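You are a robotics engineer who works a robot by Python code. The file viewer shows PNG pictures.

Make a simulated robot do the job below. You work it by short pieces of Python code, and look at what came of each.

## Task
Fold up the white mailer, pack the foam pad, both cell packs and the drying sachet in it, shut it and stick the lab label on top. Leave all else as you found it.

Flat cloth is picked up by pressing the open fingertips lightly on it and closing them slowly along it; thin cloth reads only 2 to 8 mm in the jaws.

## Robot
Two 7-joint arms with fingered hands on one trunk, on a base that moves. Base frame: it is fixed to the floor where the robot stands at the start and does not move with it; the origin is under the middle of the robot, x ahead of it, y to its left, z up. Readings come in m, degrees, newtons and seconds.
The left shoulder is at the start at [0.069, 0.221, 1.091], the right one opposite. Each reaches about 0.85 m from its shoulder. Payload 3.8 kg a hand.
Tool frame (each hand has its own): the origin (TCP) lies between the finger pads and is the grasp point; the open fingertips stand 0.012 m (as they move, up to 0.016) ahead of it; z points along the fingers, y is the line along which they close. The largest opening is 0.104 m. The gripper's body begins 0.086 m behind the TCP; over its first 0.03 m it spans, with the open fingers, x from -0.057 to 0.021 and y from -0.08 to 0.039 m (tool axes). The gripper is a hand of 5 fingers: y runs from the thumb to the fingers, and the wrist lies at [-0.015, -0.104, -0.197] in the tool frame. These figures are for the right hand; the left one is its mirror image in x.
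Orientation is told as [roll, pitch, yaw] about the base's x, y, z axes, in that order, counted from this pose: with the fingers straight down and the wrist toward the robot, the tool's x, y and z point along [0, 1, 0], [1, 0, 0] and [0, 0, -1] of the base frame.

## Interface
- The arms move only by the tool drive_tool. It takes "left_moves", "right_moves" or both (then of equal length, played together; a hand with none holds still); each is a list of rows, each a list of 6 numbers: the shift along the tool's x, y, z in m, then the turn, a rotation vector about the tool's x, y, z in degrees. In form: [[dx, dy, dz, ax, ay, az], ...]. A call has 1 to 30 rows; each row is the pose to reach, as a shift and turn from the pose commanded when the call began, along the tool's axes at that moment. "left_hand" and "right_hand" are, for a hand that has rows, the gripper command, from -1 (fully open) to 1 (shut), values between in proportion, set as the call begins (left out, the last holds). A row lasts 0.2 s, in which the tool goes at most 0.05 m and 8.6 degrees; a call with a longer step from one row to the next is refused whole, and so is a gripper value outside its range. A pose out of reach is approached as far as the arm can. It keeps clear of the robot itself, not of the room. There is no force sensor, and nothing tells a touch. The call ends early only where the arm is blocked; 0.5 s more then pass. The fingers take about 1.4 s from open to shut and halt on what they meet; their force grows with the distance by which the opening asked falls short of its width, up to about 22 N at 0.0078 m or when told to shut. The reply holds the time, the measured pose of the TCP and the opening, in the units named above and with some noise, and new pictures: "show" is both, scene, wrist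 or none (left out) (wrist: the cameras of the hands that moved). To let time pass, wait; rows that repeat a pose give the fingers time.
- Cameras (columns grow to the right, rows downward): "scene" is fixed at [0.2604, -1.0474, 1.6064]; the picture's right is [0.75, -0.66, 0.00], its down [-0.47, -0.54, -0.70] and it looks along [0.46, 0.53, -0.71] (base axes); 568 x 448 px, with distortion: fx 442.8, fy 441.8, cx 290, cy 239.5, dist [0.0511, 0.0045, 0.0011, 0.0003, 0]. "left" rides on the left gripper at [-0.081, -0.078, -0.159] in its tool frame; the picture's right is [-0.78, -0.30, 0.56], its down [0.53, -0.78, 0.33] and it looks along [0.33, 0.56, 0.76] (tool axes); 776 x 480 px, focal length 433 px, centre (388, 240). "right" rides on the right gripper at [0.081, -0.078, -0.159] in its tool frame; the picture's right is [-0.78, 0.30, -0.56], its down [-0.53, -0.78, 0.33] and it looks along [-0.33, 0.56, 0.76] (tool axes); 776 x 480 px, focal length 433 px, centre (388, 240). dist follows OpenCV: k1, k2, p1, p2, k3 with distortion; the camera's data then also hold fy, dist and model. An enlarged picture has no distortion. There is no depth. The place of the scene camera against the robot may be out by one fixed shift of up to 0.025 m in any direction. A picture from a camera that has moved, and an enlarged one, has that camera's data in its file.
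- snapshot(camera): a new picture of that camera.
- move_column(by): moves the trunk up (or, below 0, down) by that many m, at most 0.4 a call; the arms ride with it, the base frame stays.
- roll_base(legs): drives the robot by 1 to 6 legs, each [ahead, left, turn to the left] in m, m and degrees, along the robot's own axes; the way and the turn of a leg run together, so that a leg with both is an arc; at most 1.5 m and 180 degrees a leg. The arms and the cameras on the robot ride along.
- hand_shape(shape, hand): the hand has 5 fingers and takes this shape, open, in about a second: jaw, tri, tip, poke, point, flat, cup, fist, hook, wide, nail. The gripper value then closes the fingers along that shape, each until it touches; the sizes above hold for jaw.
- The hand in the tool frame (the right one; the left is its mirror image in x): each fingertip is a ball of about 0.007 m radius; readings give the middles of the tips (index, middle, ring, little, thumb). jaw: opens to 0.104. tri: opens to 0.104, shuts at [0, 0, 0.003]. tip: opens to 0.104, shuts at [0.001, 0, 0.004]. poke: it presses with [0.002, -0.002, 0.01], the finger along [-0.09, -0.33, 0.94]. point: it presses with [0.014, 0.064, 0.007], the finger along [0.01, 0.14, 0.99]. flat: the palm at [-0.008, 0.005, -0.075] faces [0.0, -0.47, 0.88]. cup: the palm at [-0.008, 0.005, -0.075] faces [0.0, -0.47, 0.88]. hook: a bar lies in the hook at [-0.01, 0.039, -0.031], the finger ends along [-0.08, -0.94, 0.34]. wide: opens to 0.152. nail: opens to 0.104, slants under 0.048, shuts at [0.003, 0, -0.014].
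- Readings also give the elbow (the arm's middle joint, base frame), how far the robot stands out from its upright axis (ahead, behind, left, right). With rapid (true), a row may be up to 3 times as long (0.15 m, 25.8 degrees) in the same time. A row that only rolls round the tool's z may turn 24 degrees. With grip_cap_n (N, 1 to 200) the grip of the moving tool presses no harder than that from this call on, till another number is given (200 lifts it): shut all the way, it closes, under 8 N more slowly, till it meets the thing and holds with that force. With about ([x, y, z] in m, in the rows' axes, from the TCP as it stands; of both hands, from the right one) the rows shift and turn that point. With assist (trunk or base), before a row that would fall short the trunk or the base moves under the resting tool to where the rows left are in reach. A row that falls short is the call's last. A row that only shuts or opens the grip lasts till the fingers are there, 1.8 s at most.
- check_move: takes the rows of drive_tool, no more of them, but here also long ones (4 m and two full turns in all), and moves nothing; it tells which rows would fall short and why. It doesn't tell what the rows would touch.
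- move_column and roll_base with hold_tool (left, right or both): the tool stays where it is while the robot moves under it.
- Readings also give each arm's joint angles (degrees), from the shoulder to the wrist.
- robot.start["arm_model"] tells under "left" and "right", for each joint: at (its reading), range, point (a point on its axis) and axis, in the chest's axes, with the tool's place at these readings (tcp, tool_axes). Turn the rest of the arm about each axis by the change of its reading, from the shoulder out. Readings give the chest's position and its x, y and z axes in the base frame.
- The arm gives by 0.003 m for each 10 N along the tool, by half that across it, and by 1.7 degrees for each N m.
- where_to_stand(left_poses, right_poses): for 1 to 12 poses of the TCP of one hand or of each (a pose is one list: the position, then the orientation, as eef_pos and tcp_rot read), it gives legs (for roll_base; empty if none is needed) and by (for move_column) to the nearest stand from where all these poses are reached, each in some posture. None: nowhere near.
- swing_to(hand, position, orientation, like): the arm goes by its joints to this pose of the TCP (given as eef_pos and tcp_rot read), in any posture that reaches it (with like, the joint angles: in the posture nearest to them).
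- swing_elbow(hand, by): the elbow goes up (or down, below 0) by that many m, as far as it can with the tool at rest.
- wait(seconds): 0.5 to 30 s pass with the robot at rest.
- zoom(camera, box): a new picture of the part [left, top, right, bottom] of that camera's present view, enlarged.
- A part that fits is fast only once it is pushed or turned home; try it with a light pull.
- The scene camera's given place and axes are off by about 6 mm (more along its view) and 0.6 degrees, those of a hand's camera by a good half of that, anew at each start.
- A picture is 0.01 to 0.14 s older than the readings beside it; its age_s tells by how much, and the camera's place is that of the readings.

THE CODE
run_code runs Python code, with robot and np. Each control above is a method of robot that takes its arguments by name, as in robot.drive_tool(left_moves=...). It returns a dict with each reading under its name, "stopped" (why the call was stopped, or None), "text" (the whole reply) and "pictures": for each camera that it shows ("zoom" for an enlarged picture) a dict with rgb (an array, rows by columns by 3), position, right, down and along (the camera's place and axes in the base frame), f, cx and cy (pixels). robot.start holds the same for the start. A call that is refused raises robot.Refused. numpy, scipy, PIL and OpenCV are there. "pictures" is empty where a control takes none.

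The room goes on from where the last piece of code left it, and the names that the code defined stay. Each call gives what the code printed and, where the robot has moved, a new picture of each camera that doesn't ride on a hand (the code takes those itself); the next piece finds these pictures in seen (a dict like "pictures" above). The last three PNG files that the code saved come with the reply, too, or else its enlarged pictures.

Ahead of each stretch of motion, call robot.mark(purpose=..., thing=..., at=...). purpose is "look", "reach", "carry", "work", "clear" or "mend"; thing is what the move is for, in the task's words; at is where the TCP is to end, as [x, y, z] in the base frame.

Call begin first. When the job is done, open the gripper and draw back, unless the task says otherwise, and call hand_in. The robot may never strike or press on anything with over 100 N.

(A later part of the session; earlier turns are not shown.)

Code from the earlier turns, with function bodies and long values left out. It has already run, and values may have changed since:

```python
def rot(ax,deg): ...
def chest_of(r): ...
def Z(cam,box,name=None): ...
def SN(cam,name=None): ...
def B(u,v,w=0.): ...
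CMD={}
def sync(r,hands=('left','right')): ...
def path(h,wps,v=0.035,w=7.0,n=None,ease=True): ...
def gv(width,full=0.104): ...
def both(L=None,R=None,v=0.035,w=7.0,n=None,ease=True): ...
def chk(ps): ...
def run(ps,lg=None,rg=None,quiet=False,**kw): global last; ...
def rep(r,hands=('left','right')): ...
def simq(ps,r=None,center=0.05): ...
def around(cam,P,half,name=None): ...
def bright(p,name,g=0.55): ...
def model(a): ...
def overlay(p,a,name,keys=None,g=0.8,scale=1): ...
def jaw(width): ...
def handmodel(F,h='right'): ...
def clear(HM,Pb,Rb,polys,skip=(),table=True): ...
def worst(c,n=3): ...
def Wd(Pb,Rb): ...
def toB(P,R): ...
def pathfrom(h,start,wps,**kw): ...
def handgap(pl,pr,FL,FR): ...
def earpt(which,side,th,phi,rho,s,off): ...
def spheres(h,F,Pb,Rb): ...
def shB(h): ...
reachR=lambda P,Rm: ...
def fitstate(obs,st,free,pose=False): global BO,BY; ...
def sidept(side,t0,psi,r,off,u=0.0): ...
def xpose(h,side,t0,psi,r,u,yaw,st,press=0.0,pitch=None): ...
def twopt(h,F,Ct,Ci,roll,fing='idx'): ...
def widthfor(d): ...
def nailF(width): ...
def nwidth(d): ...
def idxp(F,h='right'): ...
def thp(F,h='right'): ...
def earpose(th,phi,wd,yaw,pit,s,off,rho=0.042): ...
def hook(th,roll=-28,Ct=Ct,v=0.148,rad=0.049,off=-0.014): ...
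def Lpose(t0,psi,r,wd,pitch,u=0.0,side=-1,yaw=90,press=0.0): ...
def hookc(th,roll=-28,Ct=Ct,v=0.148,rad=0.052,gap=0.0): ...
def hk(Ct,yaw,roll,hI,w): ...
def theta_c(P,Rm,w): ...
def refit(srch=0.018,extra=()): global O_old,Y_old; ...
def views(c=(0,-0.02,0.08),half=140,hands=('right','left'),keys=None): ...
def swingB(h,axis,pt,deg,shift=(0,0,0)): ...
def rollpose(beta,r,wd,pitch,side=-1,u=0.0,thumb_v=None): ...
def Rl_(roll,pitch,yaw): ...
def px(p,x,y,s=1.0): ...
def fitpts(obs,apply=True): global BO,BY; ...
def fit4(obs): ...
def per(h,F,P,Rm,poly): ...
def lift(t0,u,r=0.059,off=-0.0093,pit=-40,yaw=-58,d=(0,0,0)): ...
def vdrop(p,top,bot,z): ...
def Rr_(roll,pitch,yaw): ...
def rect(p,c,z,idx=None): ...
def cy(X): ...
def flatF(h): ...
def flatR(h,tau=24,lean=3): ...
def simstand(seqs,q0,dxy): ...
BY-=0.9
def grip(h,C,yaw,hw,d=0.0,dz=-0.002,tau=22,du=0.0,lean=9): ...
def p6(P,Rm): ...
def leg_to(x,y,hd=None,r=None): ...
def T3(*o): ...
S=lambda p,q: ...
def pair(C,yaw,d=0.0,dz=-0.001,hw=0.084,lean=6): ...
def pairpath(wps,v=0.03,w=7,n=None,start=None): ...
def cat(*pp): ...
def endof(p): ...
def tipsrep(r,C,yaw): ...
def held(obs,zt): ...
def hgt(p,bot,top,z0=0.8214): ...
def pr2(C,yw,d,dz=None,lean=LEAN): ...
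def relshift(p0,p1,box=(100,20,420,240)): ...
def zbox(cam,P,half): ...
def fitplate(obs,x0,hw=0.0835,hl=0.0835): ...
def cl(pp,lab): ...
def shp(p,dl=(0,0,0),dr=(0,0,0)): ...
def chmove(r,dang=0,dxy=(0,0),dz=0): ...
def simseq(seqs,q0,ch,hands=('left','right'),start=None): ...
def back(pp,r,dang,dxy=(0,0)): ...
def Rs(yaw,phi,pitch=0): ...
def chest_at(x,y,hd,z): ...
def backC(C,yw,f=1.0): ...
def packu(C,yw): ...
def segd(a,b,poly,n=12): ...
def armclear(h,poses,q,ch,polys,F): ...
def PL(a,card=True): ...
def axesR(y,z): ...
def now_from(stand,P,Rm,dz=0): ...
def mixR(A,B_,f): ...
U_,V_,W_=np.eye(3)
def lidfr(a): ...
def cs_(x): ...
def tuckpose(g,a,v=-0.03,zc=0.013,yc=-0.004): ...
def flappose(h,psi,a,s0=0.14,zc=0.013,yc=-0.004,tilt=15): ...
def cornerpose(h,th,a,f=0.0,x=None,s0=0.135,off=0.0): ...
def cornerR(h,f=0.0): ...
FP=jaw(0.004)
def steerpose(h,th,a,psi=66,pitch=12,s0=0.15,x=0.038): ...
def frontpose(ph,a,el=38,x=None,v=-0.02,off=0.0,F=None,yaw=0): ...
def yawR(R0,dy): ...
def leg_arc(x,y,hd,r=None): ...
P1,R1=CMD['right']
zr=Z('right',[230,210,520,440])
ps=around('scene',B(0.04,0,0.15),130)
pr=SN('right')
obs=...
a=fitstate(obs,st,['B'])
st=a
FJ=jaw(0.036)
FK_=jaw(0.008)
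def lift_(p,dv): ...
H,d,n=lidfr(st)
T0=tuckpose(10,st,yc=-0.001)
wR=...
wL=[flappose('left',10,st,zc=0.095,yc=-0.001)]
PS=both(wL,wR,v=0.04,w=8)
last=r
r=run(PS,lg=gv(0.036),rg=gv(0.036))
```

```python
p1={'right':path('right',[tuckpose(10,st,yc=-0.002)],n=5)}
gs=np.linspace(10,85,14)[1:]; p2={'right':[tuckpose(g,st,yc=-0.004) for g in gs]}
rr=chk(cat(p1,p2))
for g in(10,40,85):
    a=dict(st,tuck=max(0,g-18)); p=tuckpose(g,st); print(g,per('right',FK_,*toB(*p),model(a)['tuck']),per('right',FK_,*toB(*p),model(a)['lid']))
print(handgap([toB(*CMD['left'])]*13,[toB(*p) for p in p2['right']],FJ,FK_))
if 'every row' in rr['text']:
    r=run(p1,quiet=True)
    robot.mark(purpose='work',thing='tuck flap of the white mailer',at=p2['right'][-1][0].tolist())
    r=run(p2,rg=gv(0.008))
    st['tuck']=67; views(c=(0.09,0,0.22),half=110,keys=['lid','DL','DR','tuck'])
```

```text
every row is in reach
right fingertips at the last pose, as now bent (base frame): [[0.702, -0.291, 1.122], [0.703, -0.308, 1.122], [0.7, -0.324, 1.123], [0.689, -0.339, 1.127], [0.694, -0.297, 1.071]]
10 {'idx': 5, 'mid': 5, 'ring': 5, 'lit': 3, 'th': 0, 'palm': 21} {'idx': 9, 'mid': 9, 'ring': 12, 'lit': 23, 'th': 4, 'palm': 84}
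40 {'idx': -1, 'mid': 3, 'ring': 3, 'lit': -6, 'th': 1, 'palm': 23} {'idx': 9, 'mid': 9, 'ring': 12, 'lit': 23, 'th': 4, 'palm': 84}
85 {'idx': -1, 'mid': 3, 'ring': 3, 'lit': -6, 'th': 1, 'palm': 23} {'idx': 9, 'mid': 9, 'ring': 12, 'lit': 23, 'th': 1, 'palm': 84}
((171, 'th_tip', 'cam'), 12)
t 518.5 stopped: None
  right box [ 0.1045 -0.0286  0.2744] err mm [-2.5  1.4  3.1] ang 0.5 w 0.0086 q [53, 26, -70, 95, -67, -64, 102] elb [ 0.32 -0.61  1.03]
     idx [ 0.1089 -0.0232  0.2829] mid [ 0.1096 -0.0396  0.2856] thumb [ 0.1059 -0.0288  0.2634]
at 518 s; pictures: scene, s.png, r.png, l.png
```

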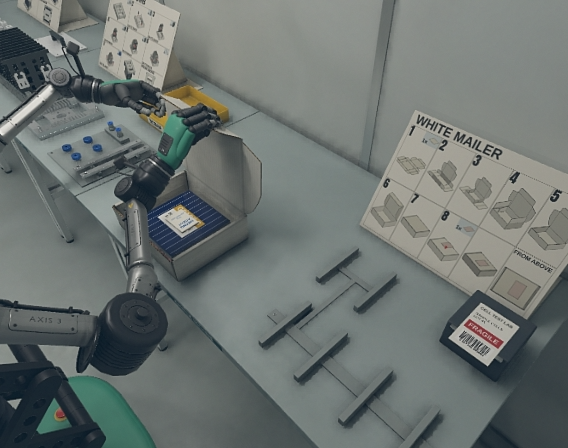

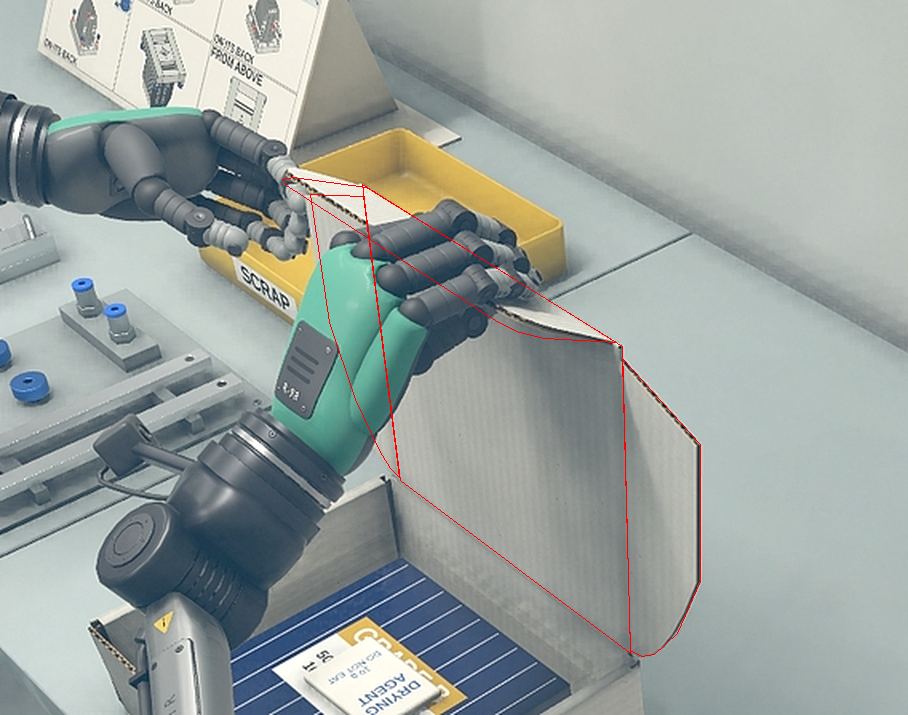

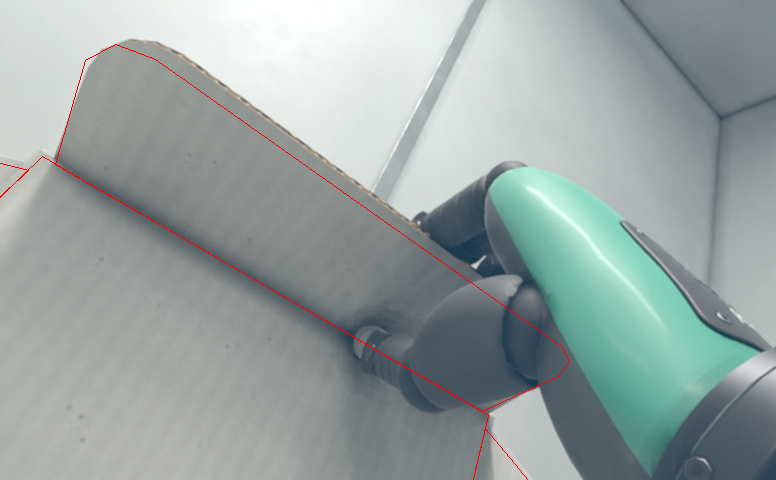

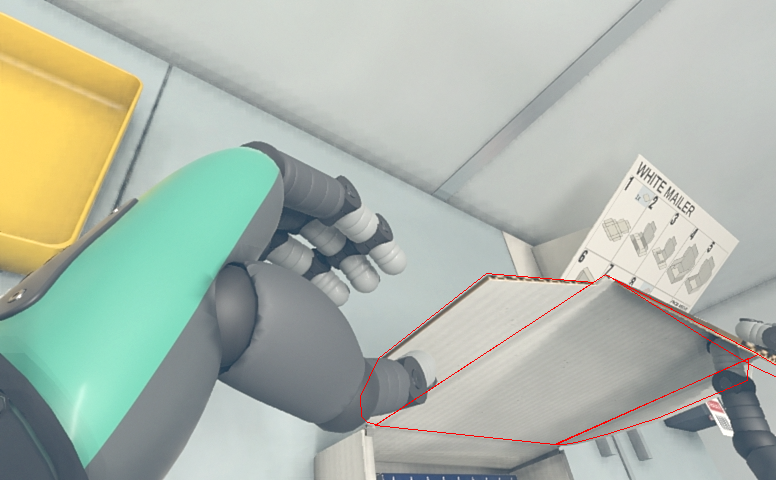

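```python
P1=CMD['right']
r=run({'right':path('right',[lift_(P1,[-0.02,0,-0.004])],n=3)},quiet=True); rep(r,['right'])
pl=SN('left'); overlay(pl,st,'l.png',keys=['lid','DL','DR','tuck']); pr=SN('right'); overlay(pr,st,'r.png',keys=['lid','DL','DR','tuck'])
```

```text
t 519.8 stopped: None
  right box [ 0.0861 -0.0297  0.2712] err mm [-0.9  0.3  3.9] ang 0.5 w 0.008 q [52, 27, -71, 99, -67, -66, 100] elb [ 0.31 -0.61  1.03]
     idx [ 0.091  -0.0234  0.2773] mid [ 0.0905 -0.0399  0.281 ] thumb [ 0.087  -0.0302  0.2617]
at 520 s; pictures: scene, l.png, r.png
```

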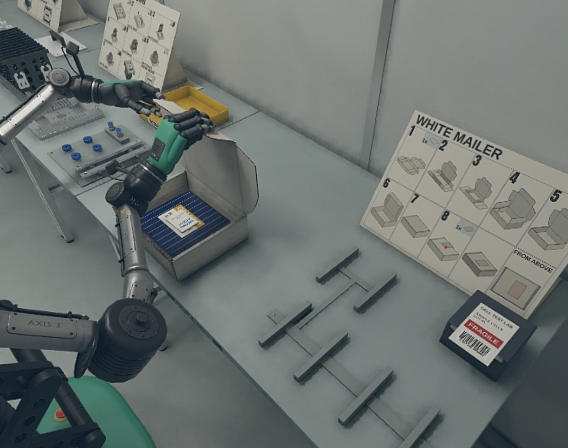

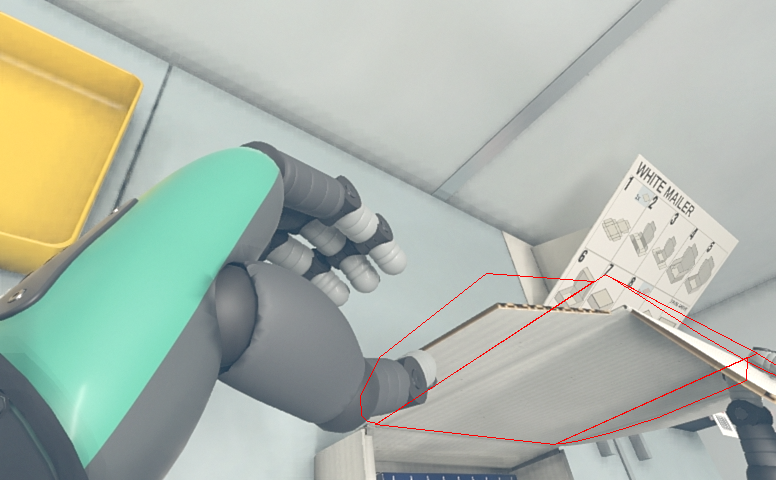

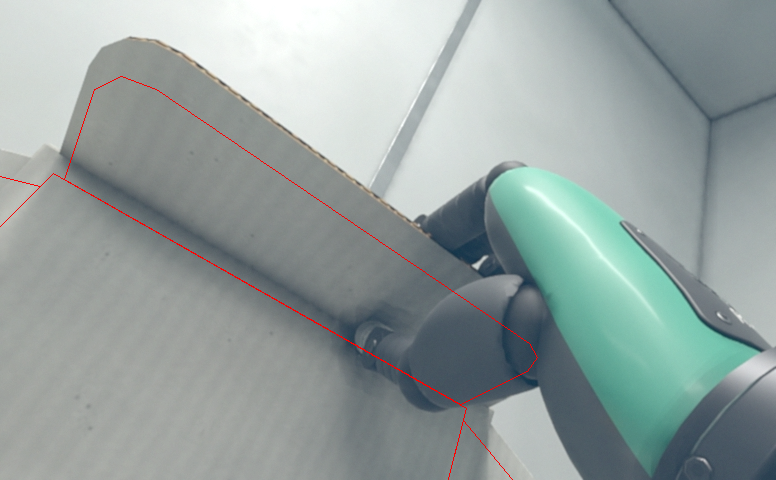

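```python
P1=CMD['right']; SIDE=flappose('right',10,st,zc=0.095,yc=-0.001)
p1={'right':path('right',[lift_(P1,[0.004,0,0.004]),lift_(P1,[0.0,0,0.018])],n=3)}
wR=[lift_((P1[0],mixR(P1[1],SIDE[1],0.05)),[-0.04,-0.02,0.03]),(B(0.025,-0.15,0.265),mixR(P1[1],SIDE[1],0.5)),(B(0.06,-0.225,0.225),mixR(P1[1],SIDE[1],0.85)),SIDE]
p2={'right':pathfrom('right',p1['right'][-1],wR,v=0.04,w=8.2)}; PS=cat(p1,p2); print(len(PS['right']))
a=dict(st,tuck=25)
o,q=armclear('right',PS['right'],np.array(last['right_joint angles']),chest_of(last),PL(a,False),jaw(0.06)); print([x_[0] for x_ in o],min(x_[1] for x_ in o),np.round(q))
rr=chk(PS)
```

```text
19
[('tuck', 'mid_tip', -6), ('tuck', 'mid_tip', -7), ('tuck', 'mid_tip', -8), ('tuck', 'mid_tip', 12), ('tuck', 'mid_tip', 29), ('tuck', 'mid_tip', 29), ('tuck', 'mid_tip', 30), ('tuck', 'idx_tip', 34), ('tuck', 'idx_tip', 38), ('tuck', 'idx_tip', 46), ('tuck', 'idx_tip', 58), ('DR', 'ring_tip', 54), ('DR', 'mid_tip', 45), ('DR', 'idx_tip', 43), ('DR', 'idx_tip', 42), ('DR', 'idx_tip', 49), ('DR', 'idx_tip', 42), ('DR', 'idx_tip', 35), ('DR', 'idx_tip', 33)] (86, 'F') [ 37.  45. -22.  83. 102. -41.  31.]
every row is in reach
right fingertips at the last pose, as now bent (base frame): [[0.703, -0.471, 1.039], [0.705, -0.477, 1.022], [0.7, -0.483, 1.007], [0.702, -0.5, 0.996], [0.686, -0.472, 1.034]]
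at 520 s; pictures: scene
```

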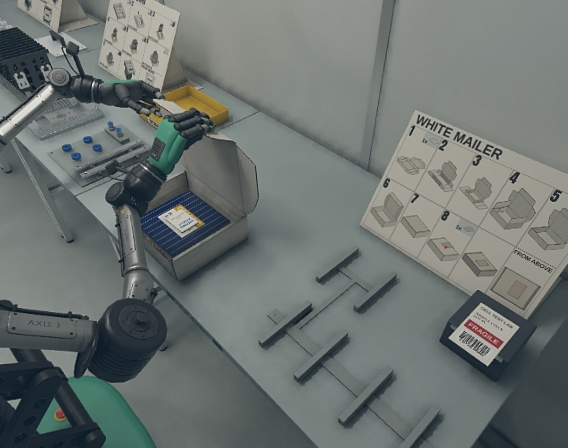

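```python
robot.mark(purpose='reach',thing='dust flaps of the white mailer',at=flappose('right',10,st)[0].tolist())
r=run(PS,rg=gv(0.055))
st['tuck']=22; views(c=(0.09,0,0.22),half=110,keys=['lid','DL','DR','tuck'])
```

```text
t 524.3 stopped: None
  right box [ 0.0991 -0.2094  0.207 ] err mm [-0.7 -1.2 -0.5] ang 0.5 w 0.0551 q [107, 59, -128, 84, 35, 23, 140] elb [ 0.28 -0.74  1.22]
     idx [ 0.1336 -0.2102  0.2097] mid [ 0.1331 -0.2156  0.1939] thumb [ 0.0637 -0.2008  0.2086]
at 524 s; pictures: scene, s.png, r.png, l.png
```

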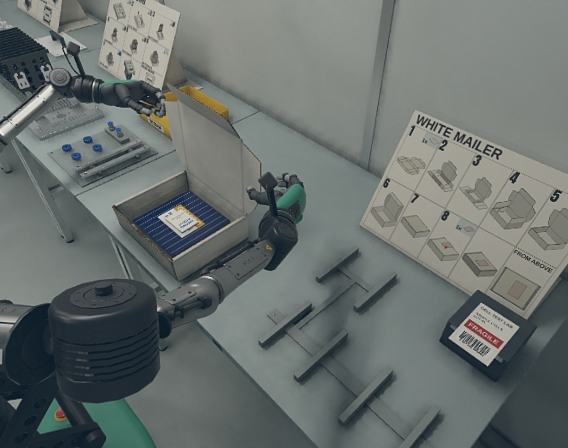

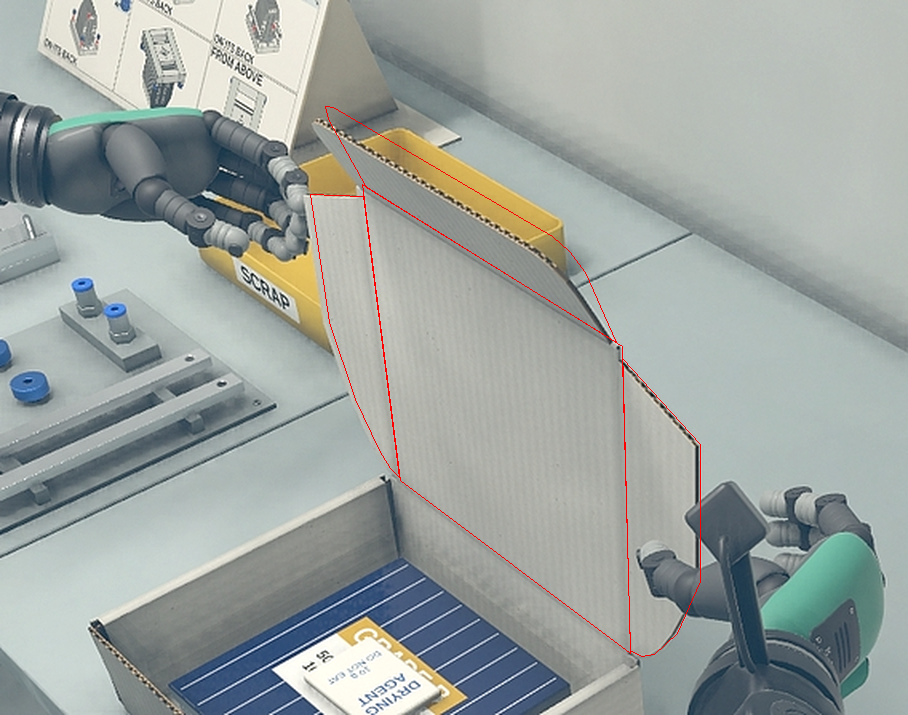

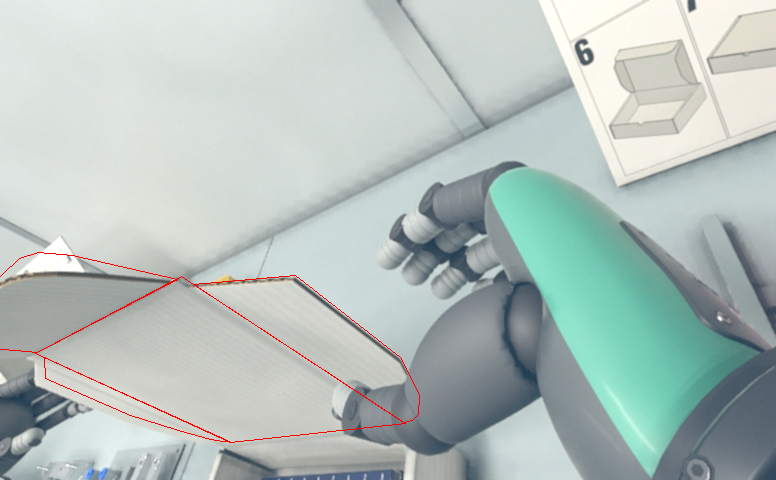

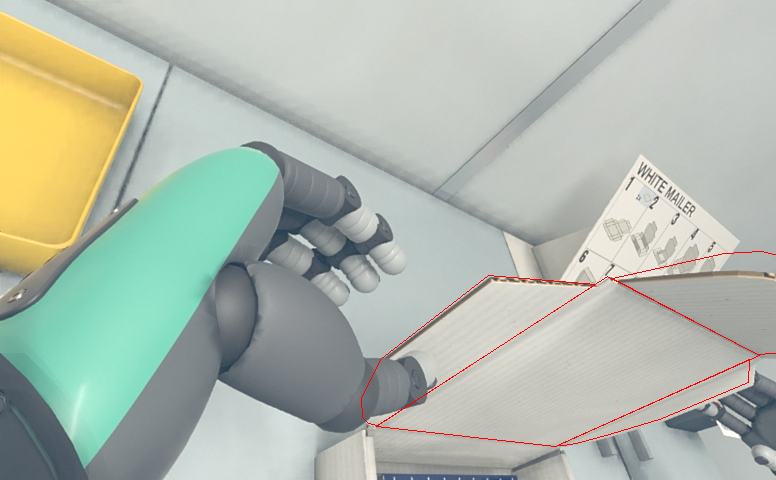

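```python
ps=around('scene',B(0.09,0,0.22),110); pr=SN('right'); pl=SN('left')
obs=[(ps,px(ps,618,346,1.6),'lid',1),(ps,px(ps,697,445,1.6),'DR',5),(ps,px(ps,305,195,1.6),'DL',5),(pr,(295,277),'DR',5),(pl,(490,277),'DL',5),(ps,px(ps,553,262,1.6),'tuck',3),(ps,px(ps,319,120,1.6),'tuck',4)]
st=fitstate(obs,dict(st,lid=0),['lid','tuck'])
HH=('left','right')
def fp2(h,psi,th,x,a,s0=0.142,tilt=15,yc=0.0):
    sg=1 if h=='left' else -1; H,d,n=lidfr(a); Rm=toB(*flappose(h,psi,a,tilt=tilt))[1]; c,s=cs_(th); t=sg*V_*c-n*s
    return Wd(H+s0*d+sg*V_*0.1145+t*x-Rm@np.array([0,yc,0.003]),Rm)
def rowsH(f,xs): return {h:[f(h,x_) for x_ in xs] for h in HH}
A1=both([flappose('left',10,st,yc=-0.002)],[flappose('right',10,st,yc=-0.002)],n=5)
A2=rowsH(lambda h,g:flappose(h,g,st),np.linspace(10,56,9)[1:])
A3=rowsH(lambda h,f:fp2(h,56-14*f,34-2*f,0.011+0.037*f,st,s0=0.14+0.012*f),np.linspace(0,1,5)[1:])
aU=dict(st,DL=94,DR=94)
A4=rowsH(lambda h,f:steerpose(h,32+62*f,st,psi=42+26*f,pitch=14+8*f,s0=0.152,x=0.048),np.linspace(0,1,7)[1:])
A5=rowsH(lambda h,f:steerpose(h,94,dict(st,lid=st['lid']+51*f),psi=68,pitch=22-14*f,s0=0.152,x=0.048),np.linspace(0,1,8)[1:])
ALL=cat(A1,A2,A3,A4,A5); print(len(ALL['left'])); rr=chk(ALL); simq(ALL)
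print(handgap([toB(*p) for p in ALL['left']],[toB(*p) for p in ALL['right']],FP,FP))
a=dict(aU,lid=st['lid']+51); print(worst(clear(handmodel(FP),*toB(*A5['right'][-1]),PL(a,False)),5))
```

```text
{'F': 87, 'B': 86.2, 'BR': 90, 'FR': 90, 'SR': 90, 'IR': 180, 'BL': 90, 'FL': 90, 'SL': 90, 'IL': 180, 'tuck': 30.0, 'lid': 0.5} res [ 0.9  0.8  0.8  0.2  2.2 -0.2 -0.2  0.6 -0.1  0.5 -8.6 -5.7 -0.3 -0.2]
30
every row is in reach
left fingertips at the last pose, as now bent (base frame): [[0.556, -0.138, 0.964], [0.553, -0.138, 0.947], [0.549, -0.136, 0.932], [0.535, -0.129, 0.917], [0.537, -0.185, 0.961]]
right fingertips at the last pose, as now bent (base frame): [[0.568, -0.414, 0.964], [0.567, -0.415, 0.947], [0.561, -0.417, 0.932], [0.549, -0.424, 0.917], [0.538, -0.351, 0.961]]
left end [-14.   1. -25. 123. -68. -43. 145.] worst (18, 27, array([ -6.,   2., -26., 126., -54., -54., 132.])) emax 0.0000 elbow zmin 0.91
right end [-14.   1. -25. 123. -68. -43. 145.] worst (18, 27, array([ -5.,   2., -26., 126., -54., -54., 132.])) emax 0.0000 elbow zmin 0.91
((89, 'wrist_tip', 'wrist_tip'), 22)
[('DR', 'th', -3), ('SR', 'lit_tip', 17), ('IR', 'lit_tip', 18), ('lid', 'idx_tip', 32), ('F', 'lit', 33)]
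at 524 s; pictures: scene, 1178_zoom.png
```

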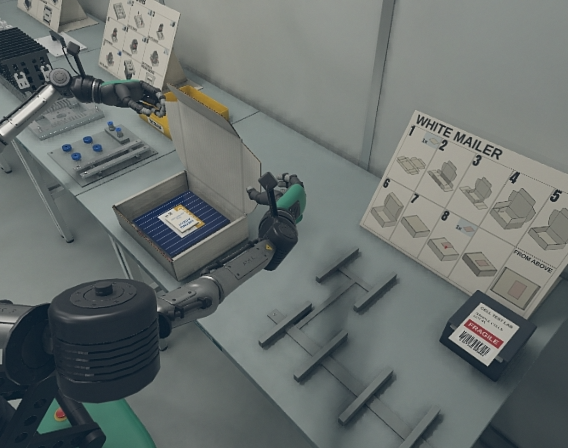

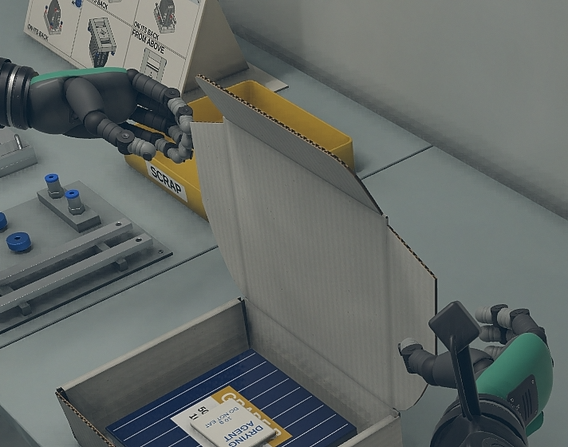

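```python
r=run(A1,rg=gv(0.036),quiet=True)
robot.mark(purpose='work',thing='dust flaps of the white mailer',at=A4['right'][-1][0].tolist())
r=run(A2,lg=gv(0.008),rg=gv(0.008))
st['DL']=st['DR']=32; views(c=(0.07,0,0.2),half=110,keys=['lid','DL','DR','tuck'])
```

```text
t 528.5 stopped: None
  left box [0.1064 0.1265 0.2096] err mm [0.9 1.4 2.5] ang 0.6 w 0.0107 q [20, 5, -15, 109, -18, -52, 105] elb [ 0.19 -0.05  0.93]
     idx [0.1144 0.1312 0.2143] mid [0.1124 0.1343 0.1976] thumb [0.1027 0.118  0.2091]
  right box [ 0.1056 -0.1264  0.2093] err mm [-0.  -1.3  2.2] ang 0.6 w 0.0101 q [44, 40, -52, 109, -11, -63, 148] elb [ 0.27 -0.67  1.03]
     idx [ 0.1143 -0.1302  0.2139] mid [ 0.1109 -0.1341  0.198 ] thumb [ 0.1021 -0.1194  0.21  ]
at 528 s; pictures: scene, s.png, r.png, l.png
```

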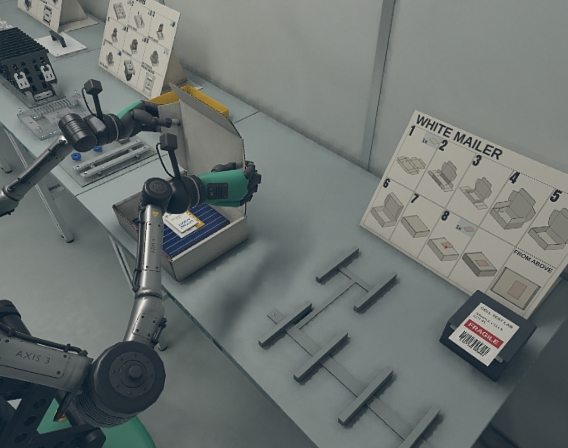

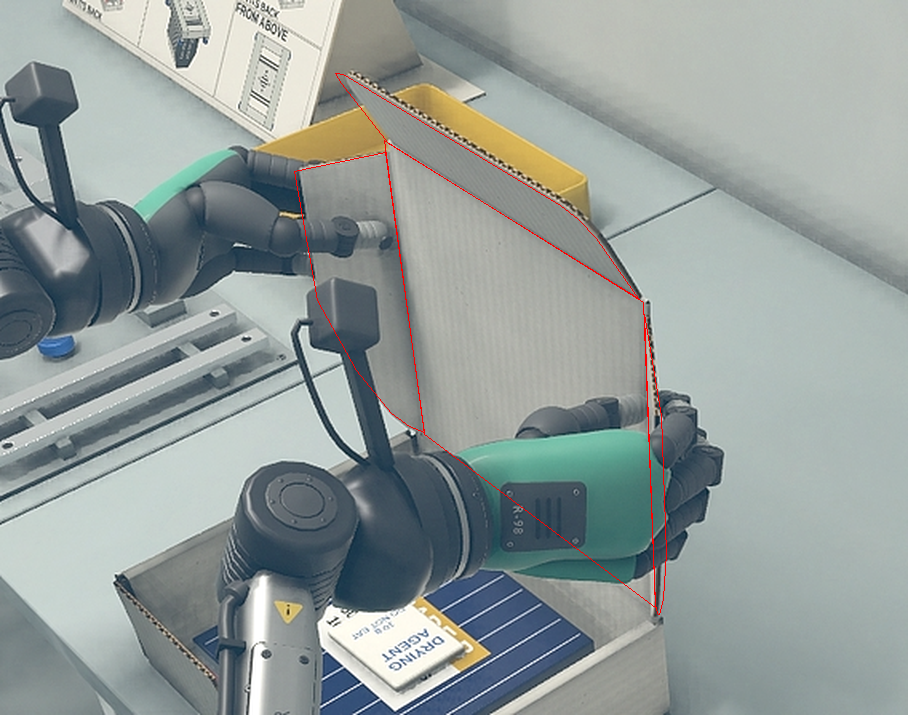

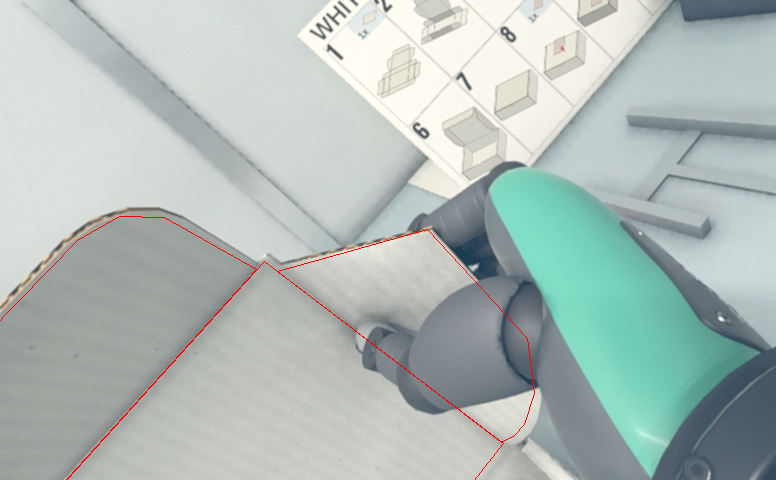

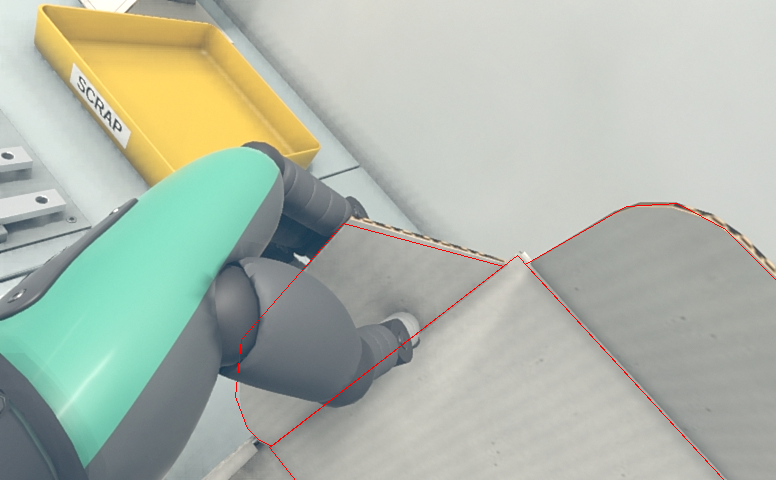

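```python
A2b=rowsH(lambda h,g:flappose(h,g,st),[62,67,70])
r=run(A2b,quiet=True); print(r['left_width'],r['right_width'])
A3=rowsH(lambda h,z:fp2(h,z[0],z[1],z[2],st,s0=z[3],yc=z[4]),[(64,42,0.011,0.14,-0.002),(56.5,36,0.013,0.141,0),(49,30,0.020,0.143,0),(44,27,0.031,0.147,0),(41,26,0.042,0.150,0),(40,26,0.047,0.151,0)])
r=run(A3,lg=gv(0.022),rg=gv(0.022))
st['DL']=st['DR']=22; views(c=(0.07,0,0.2),half=110,keys=['lid','DL','DR','tuck'])
```

```text
0.0095 0.0088
t 531.3 stopped: None
  left box [0.0931 0.1611 0.2214] err mm [0.8 2.2 1.8] ang 0.2 w 0.023 q [24, 33, -18, 111, 17, -43, 104] elb [0.18 0.08 0.97]
     idx [0.1104 0.1686 0.2251] mid [0.1074 0.1721 0.2087] thumb [0.08   0.147  0.2212]
  right box [ 0.0907 -0.1582  0.2199] err mm [-1.7  0.7  0.3] ang 0.1 w 0.0245 q [44, 56, -48, 112, 8, -39, 140] elb [ 0.24 -0.74  1.07]
     idx [ 0.1086 -0.1658  0.2245] mid [ 0.1044 -0.1696  0.2069] thumb [ 0.0774 -0.1438  0.2193]
at 531 s; pictures: scene, s.png, r.png, l.png
```

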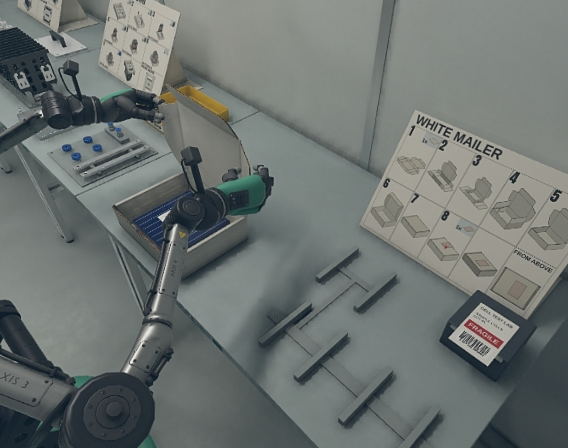

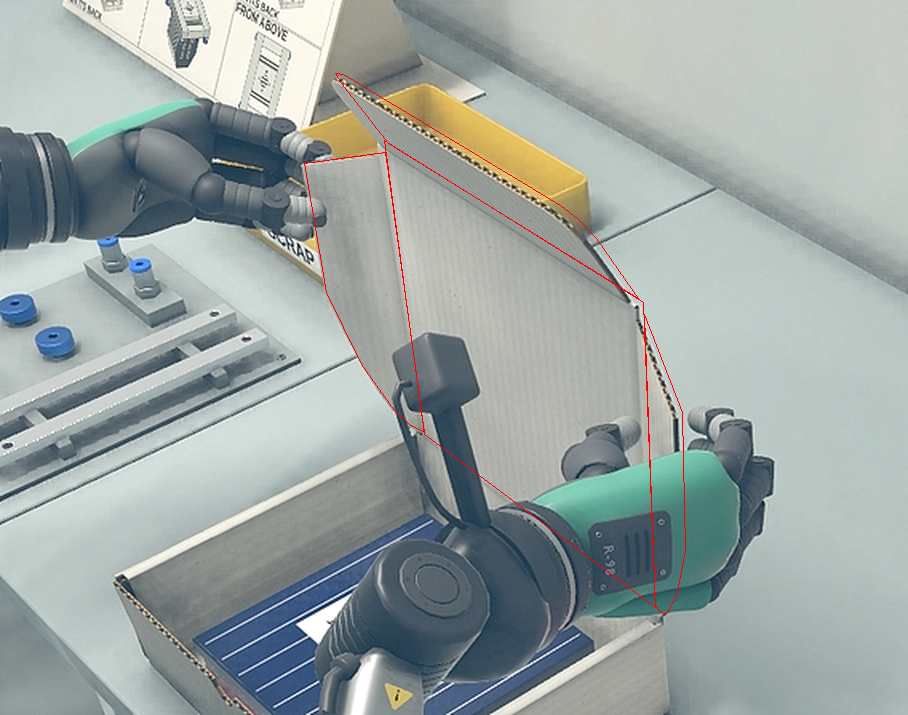

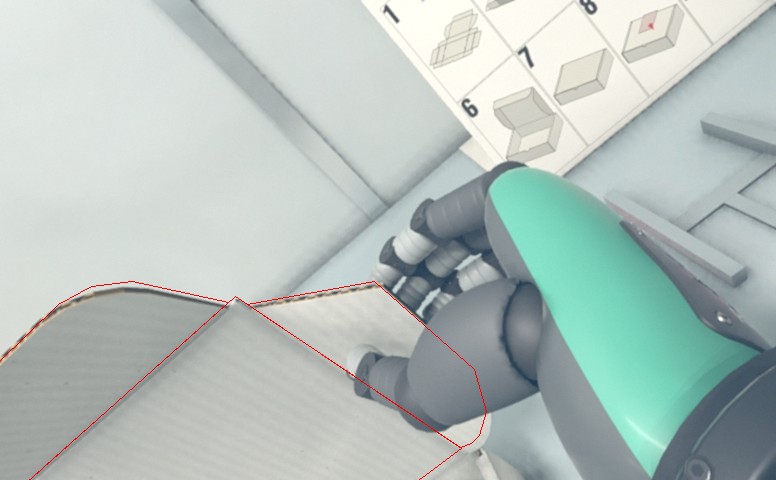

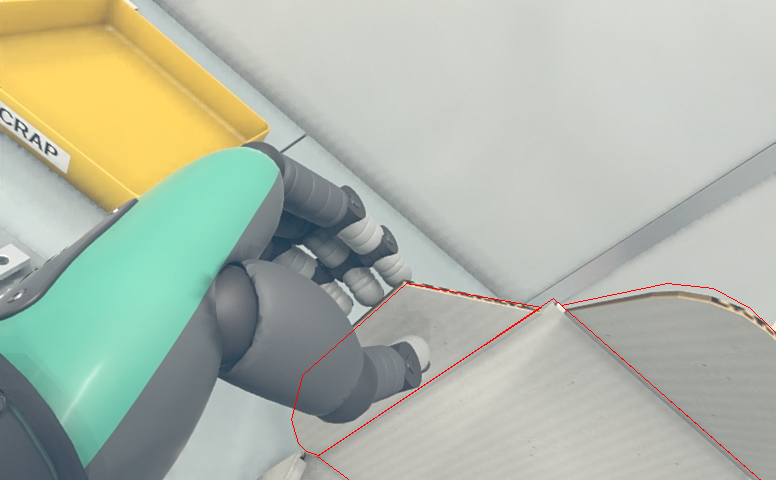

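```python
st['lid']=1.2; XP=0.044; SP=0.151
def pinchpose(h,th,a,Rm):
    sg=1 if h=='left' else -1; H,d,n=lidfr(a); c,s=cs_(th); t=sg*V_*c-n*s
    return Wd(H+SP*d+sg*V_*0.1145+t*XP-Rm@np.array([0,0,0.003]),Rm)
Ra={h:toB(*CMD[h])[1] for h in HH}; Rb={h:toB(*steerpose(h,93,st,psi=70,pitch=21))[1] for h in HH}
A4a=rowsH(lambda h,z:pinchpose(h,z,st,Ra[h]),[23,22,22])
r=run(A4a,lg=1,rg=1,grip_cap_n=10,quiet=True); print(r['left_width'],r['right_width'])
fs=np.linspace(0,1,9)[1:]; fs=0.6*fs+0.4*(3*fs**2-2*fs**3)
A4=rowsH(lambda h,f:pinchpose(h,22+72*f,dict(st,lid=1.2+3*f),mixR(Ra[h],Rb[h],f)),fs)
rr=chk(A4)
if 'every row' in rr['text']:
    r=run(A4); st.update(DL=94,DR=94,lid=4.2); views(c=(0.07,0,0.17),half=110,keys=['lid','DL','DR','tuck','IL','IR'])
```

```text
0.0022 0.0072
every row is in reach
left fingertips at the last pose, as now bent (base frame): [[0.65, -0.15, 1.048], [0.643, -0.151, 1.032], [0.636, -0.149, 1.018], [0.619, -0.142, 1.008], [0.641, -0.168, 1.045]]
right fingertips at the last pose, as now bent (base frame): [[0.659, -0.39, 1.048], [0.652, -0.387, 1.032], [0.644, -0.39, 1.018], [0.627, -0.395, 1.008], [0.648, -0.369, 1.045]]
t 534.3 stopped: None
  left box [0.0562 0.116  0.2207] err mm [-2.3  3.5  2.2] ang 0.7 w 0.0019 q [24, 9, -30, 117, -33, -79, 128] elb [ 0.2  -0.03  0.94]
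     idx [0.0622 0.1204 0.225 ] mid [0.0587 0.1203 0.2098] thumb [0.056  0.1067 0.2201]
  right box [ 0.058 -0.116  0.221] err mm [-0.4 -3.5  2.5] ang 0.8 w 0.0 q [43, 31, -52, 116, -17, -90, 151] elb [ 0.28 -0.64  1.01]
     idx [ 0.0654 -0.1216  0.2243] mid [ 0.0604 -0.1223  0.2094] thumb [ 0.059  -0.1086  0.222 ]
at 534 s; pictures: scene, s.png, r.png, l.png
```

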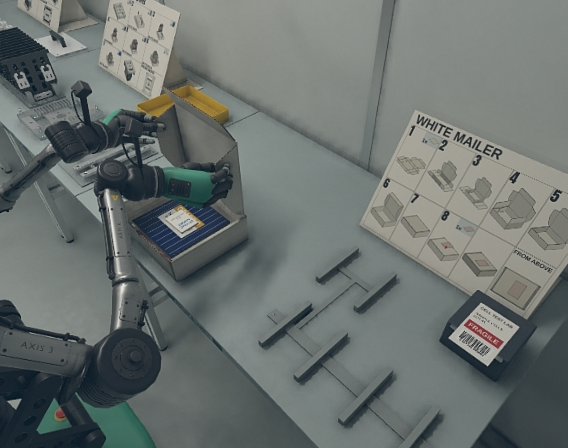

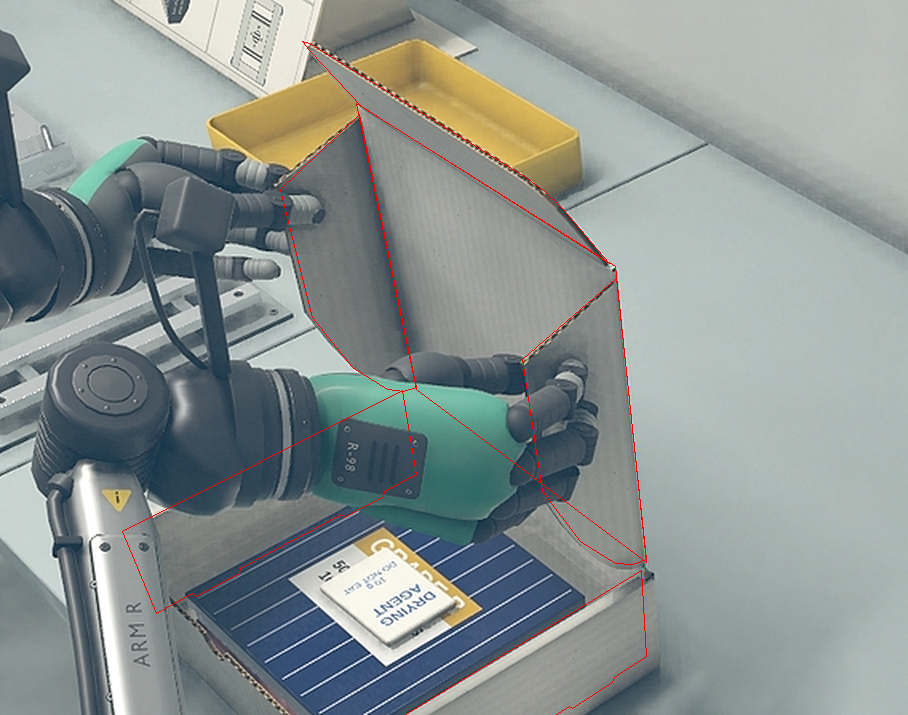

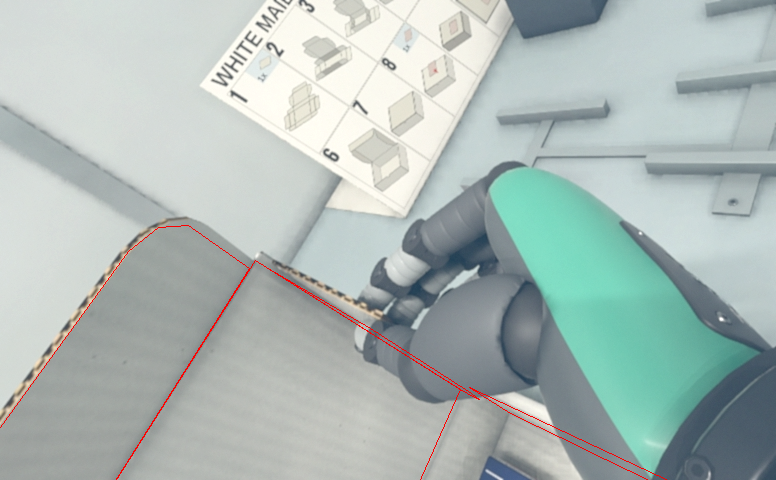

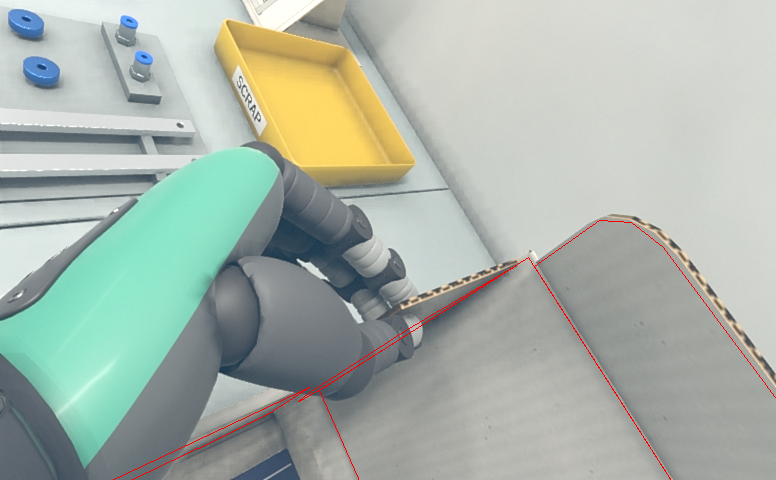

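```python
def lidst(al,B_=None):
    B_=B_ if B_ is not None else 86.2+ (88.5-86.2)*min(1,max(0,(89.6-al)/20)); return dict(st,B=B_,lid=180-B_-al)
def Rlow(h,al): return toB(*steerpose(h,93,st,psi=70,pitch=21-13*(89.6-al)/47.6))[1]
A5=rowsH(lambda h,z:pinchpose(h,z[1],lidst(z[0]),Rlow(h,z[0])),[(88,98),(84,101),(78.5,101.5),(72,101.5),(66,101.5),(62,101.5),(60,101.5)])
rr=chk(A5)
if 'every row' in rr['text']:
    robot.mark(purpose='work',thing='lid of the white mailer',at=pinchpose('right',96,lidst(42),Rlow('right',42))[0].tolist())
    r=run(A5); st=dict(lidst(60),DL=96,DR=96)
    overlay(around('scene',B(0.05,0,0.12),90),st,'s.png',scale=1.6,keys=['lid','DL','DR','tuck'])
    bright(around('scene',B(0.09,-0.115,0.075),28),'z.png',0.7); bright(around('scene',B(0.09,0.115,0.075),28),'z2.png',0.7)
```

```text
every row is in reach
left fingertips at the last pose, as now bent (base frame): [[0.577, -0.16, 1.007], [0.575, -0.16, 0.992], [0.567, -0.159, 0.976], [0.551, -0.158, 0.964], [0.572, -0.174, 1.003]]
right fingertips at the last pose, as now bent (base frame): [[0.586, -0.383, 1.007], [0.583, -0.384, 0.992], [0.575, -0.385, 0.975], [0.559, -0.387, 0.964], [0.579, -0.371, 1.004]]
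t 536.1 stopped: None
  left box [-0.013   0.1117  0.1809] err mm [-0.7  5.   4.1] ang 1.0 w 0.0009 q [9, 17, -37, 125, -49, -72, 144] elb [0.12 0.   0.92]
     idx [-0.0056  0.1166  0.1868] mid [-0.0089  0.1161  0.1705] thumb [-0.0127  0.1016  0.1822]
  right box [-0.0137 -0.1096  0.1816] err mm [-1.4 -2.8  4.8] ang 1.4 w 0.0003 q [27, 33, -55, 124, -39, -88, 159] elb [ 0.22 -0.65  0.97]
     idx [-0.0046 -0.1174  0.186 ] mid [-0.0083 -0.1163  0.1694] thumb [-0.013  -0.102   0.1817]
at 536 s; pictures: scene, s.png, z.png, z2.png
```

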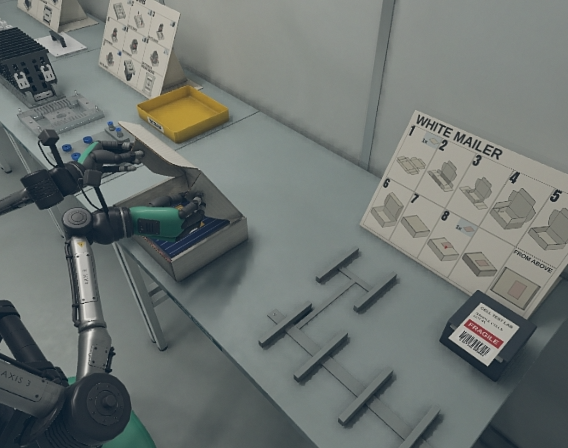

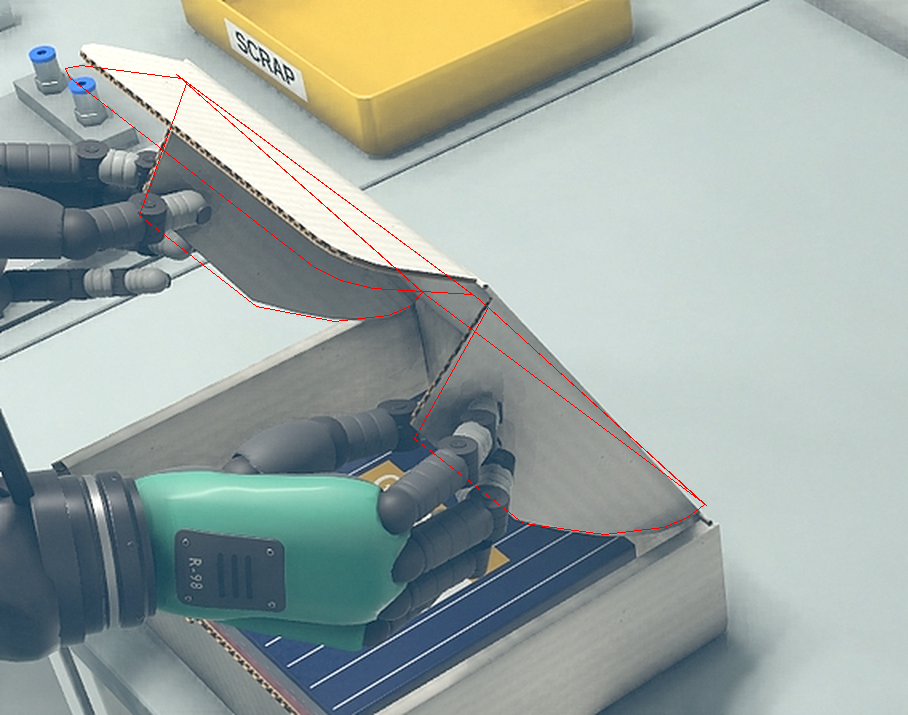

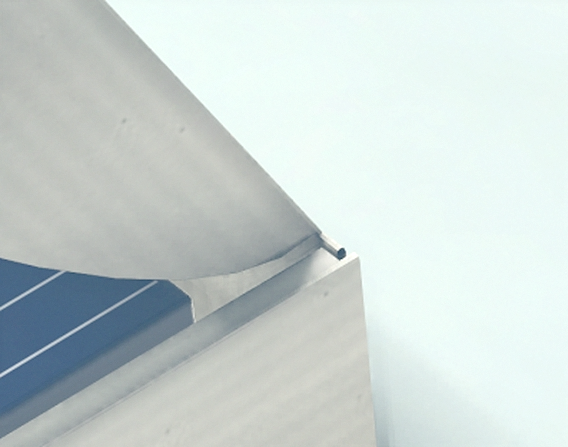

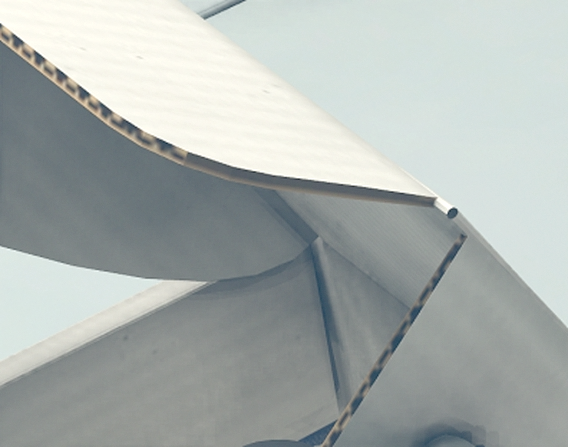

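```python
A6=rowsH(lambda h,z:pinchpose(h,z[1],lidst(z[0],89.3),Rlow(h,z[0])),[(56.5,101),(51,100),(45.5,99),(41,98),(38.5,97.5),(38,97.5)])
a=dict(lidst(38,89.3),DL=95,DR=95)
for h in HH: print(worst(clear(handmodel(FP,h),*toB(*A6[h][-1]),PL(a,False)),4))
rr=chk(A6)
if 'every row' in rr['text']:
    r=run(A6); st=dict(lidst(40,89.3),DL=93,DR=93)
    views(c=(0.0,0,0.12),half=100,keys=['lid','DL','DR','tuck','F'])
```

```text
[('DL', 'idx_tip', -3), ('SL', 'lit_tip', 9), ('IL', 'lit_tip', 10), ('F', 'lit', 23)]
[('DR', 'idx_tip', -3), ('SR', 'lit_tip', 9), ('IR', 'lit_tip', 10), ('F', 'lit', 23)]
every row is in reach
left fingertips at the last pose, as now bent (base frame): [[0.544, -0.158, 0.958], [0.542, -0.158, 0.941], [0.536, -0.157, 0.925], [0.521, -0.156, 0.911], [0.538, -0.172, 0.953]]
right fingertips at the last pose, as now bent (base frame): [[0.554, -0.389, 0.957], [0.552, -0.389, 0.94], [0.544, -0.39, 0.924], [0.529, -0.391, 0.911], [0.545, -0.375, 0.952]]
t 537.8 stopped: None
  left box [-0.0475  0.1141  0.1293] err mm [-1.2  4.4  3.4] ang 1.1 w 0.001 q [0, 22, -41, 121, -64, -67, 162] elb [0.08 0.02 0.92]
     idx [-0.0408  0.119   0.1359] mid [-0.0423  0.1185  0.1194] thumb [-0.0474  0.104   0.1306]
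  right box [-0.0477 -0.1109  0.1296] err mm [-1.4 -1.1  3.7] ang 1.3 w 0.0023 q [14, 33, -55, 121, -57, -80, 170] elb [ 0.17 -0.65  0.95]
     idx [-0.0406 -0.1174  0.1353] mid [-0.0427 -0.1163  0.1183] thumb [-0.0474 -0.1031  0.1296]
at 538 s; pictures: scene, s.png, r.png, l.png
```

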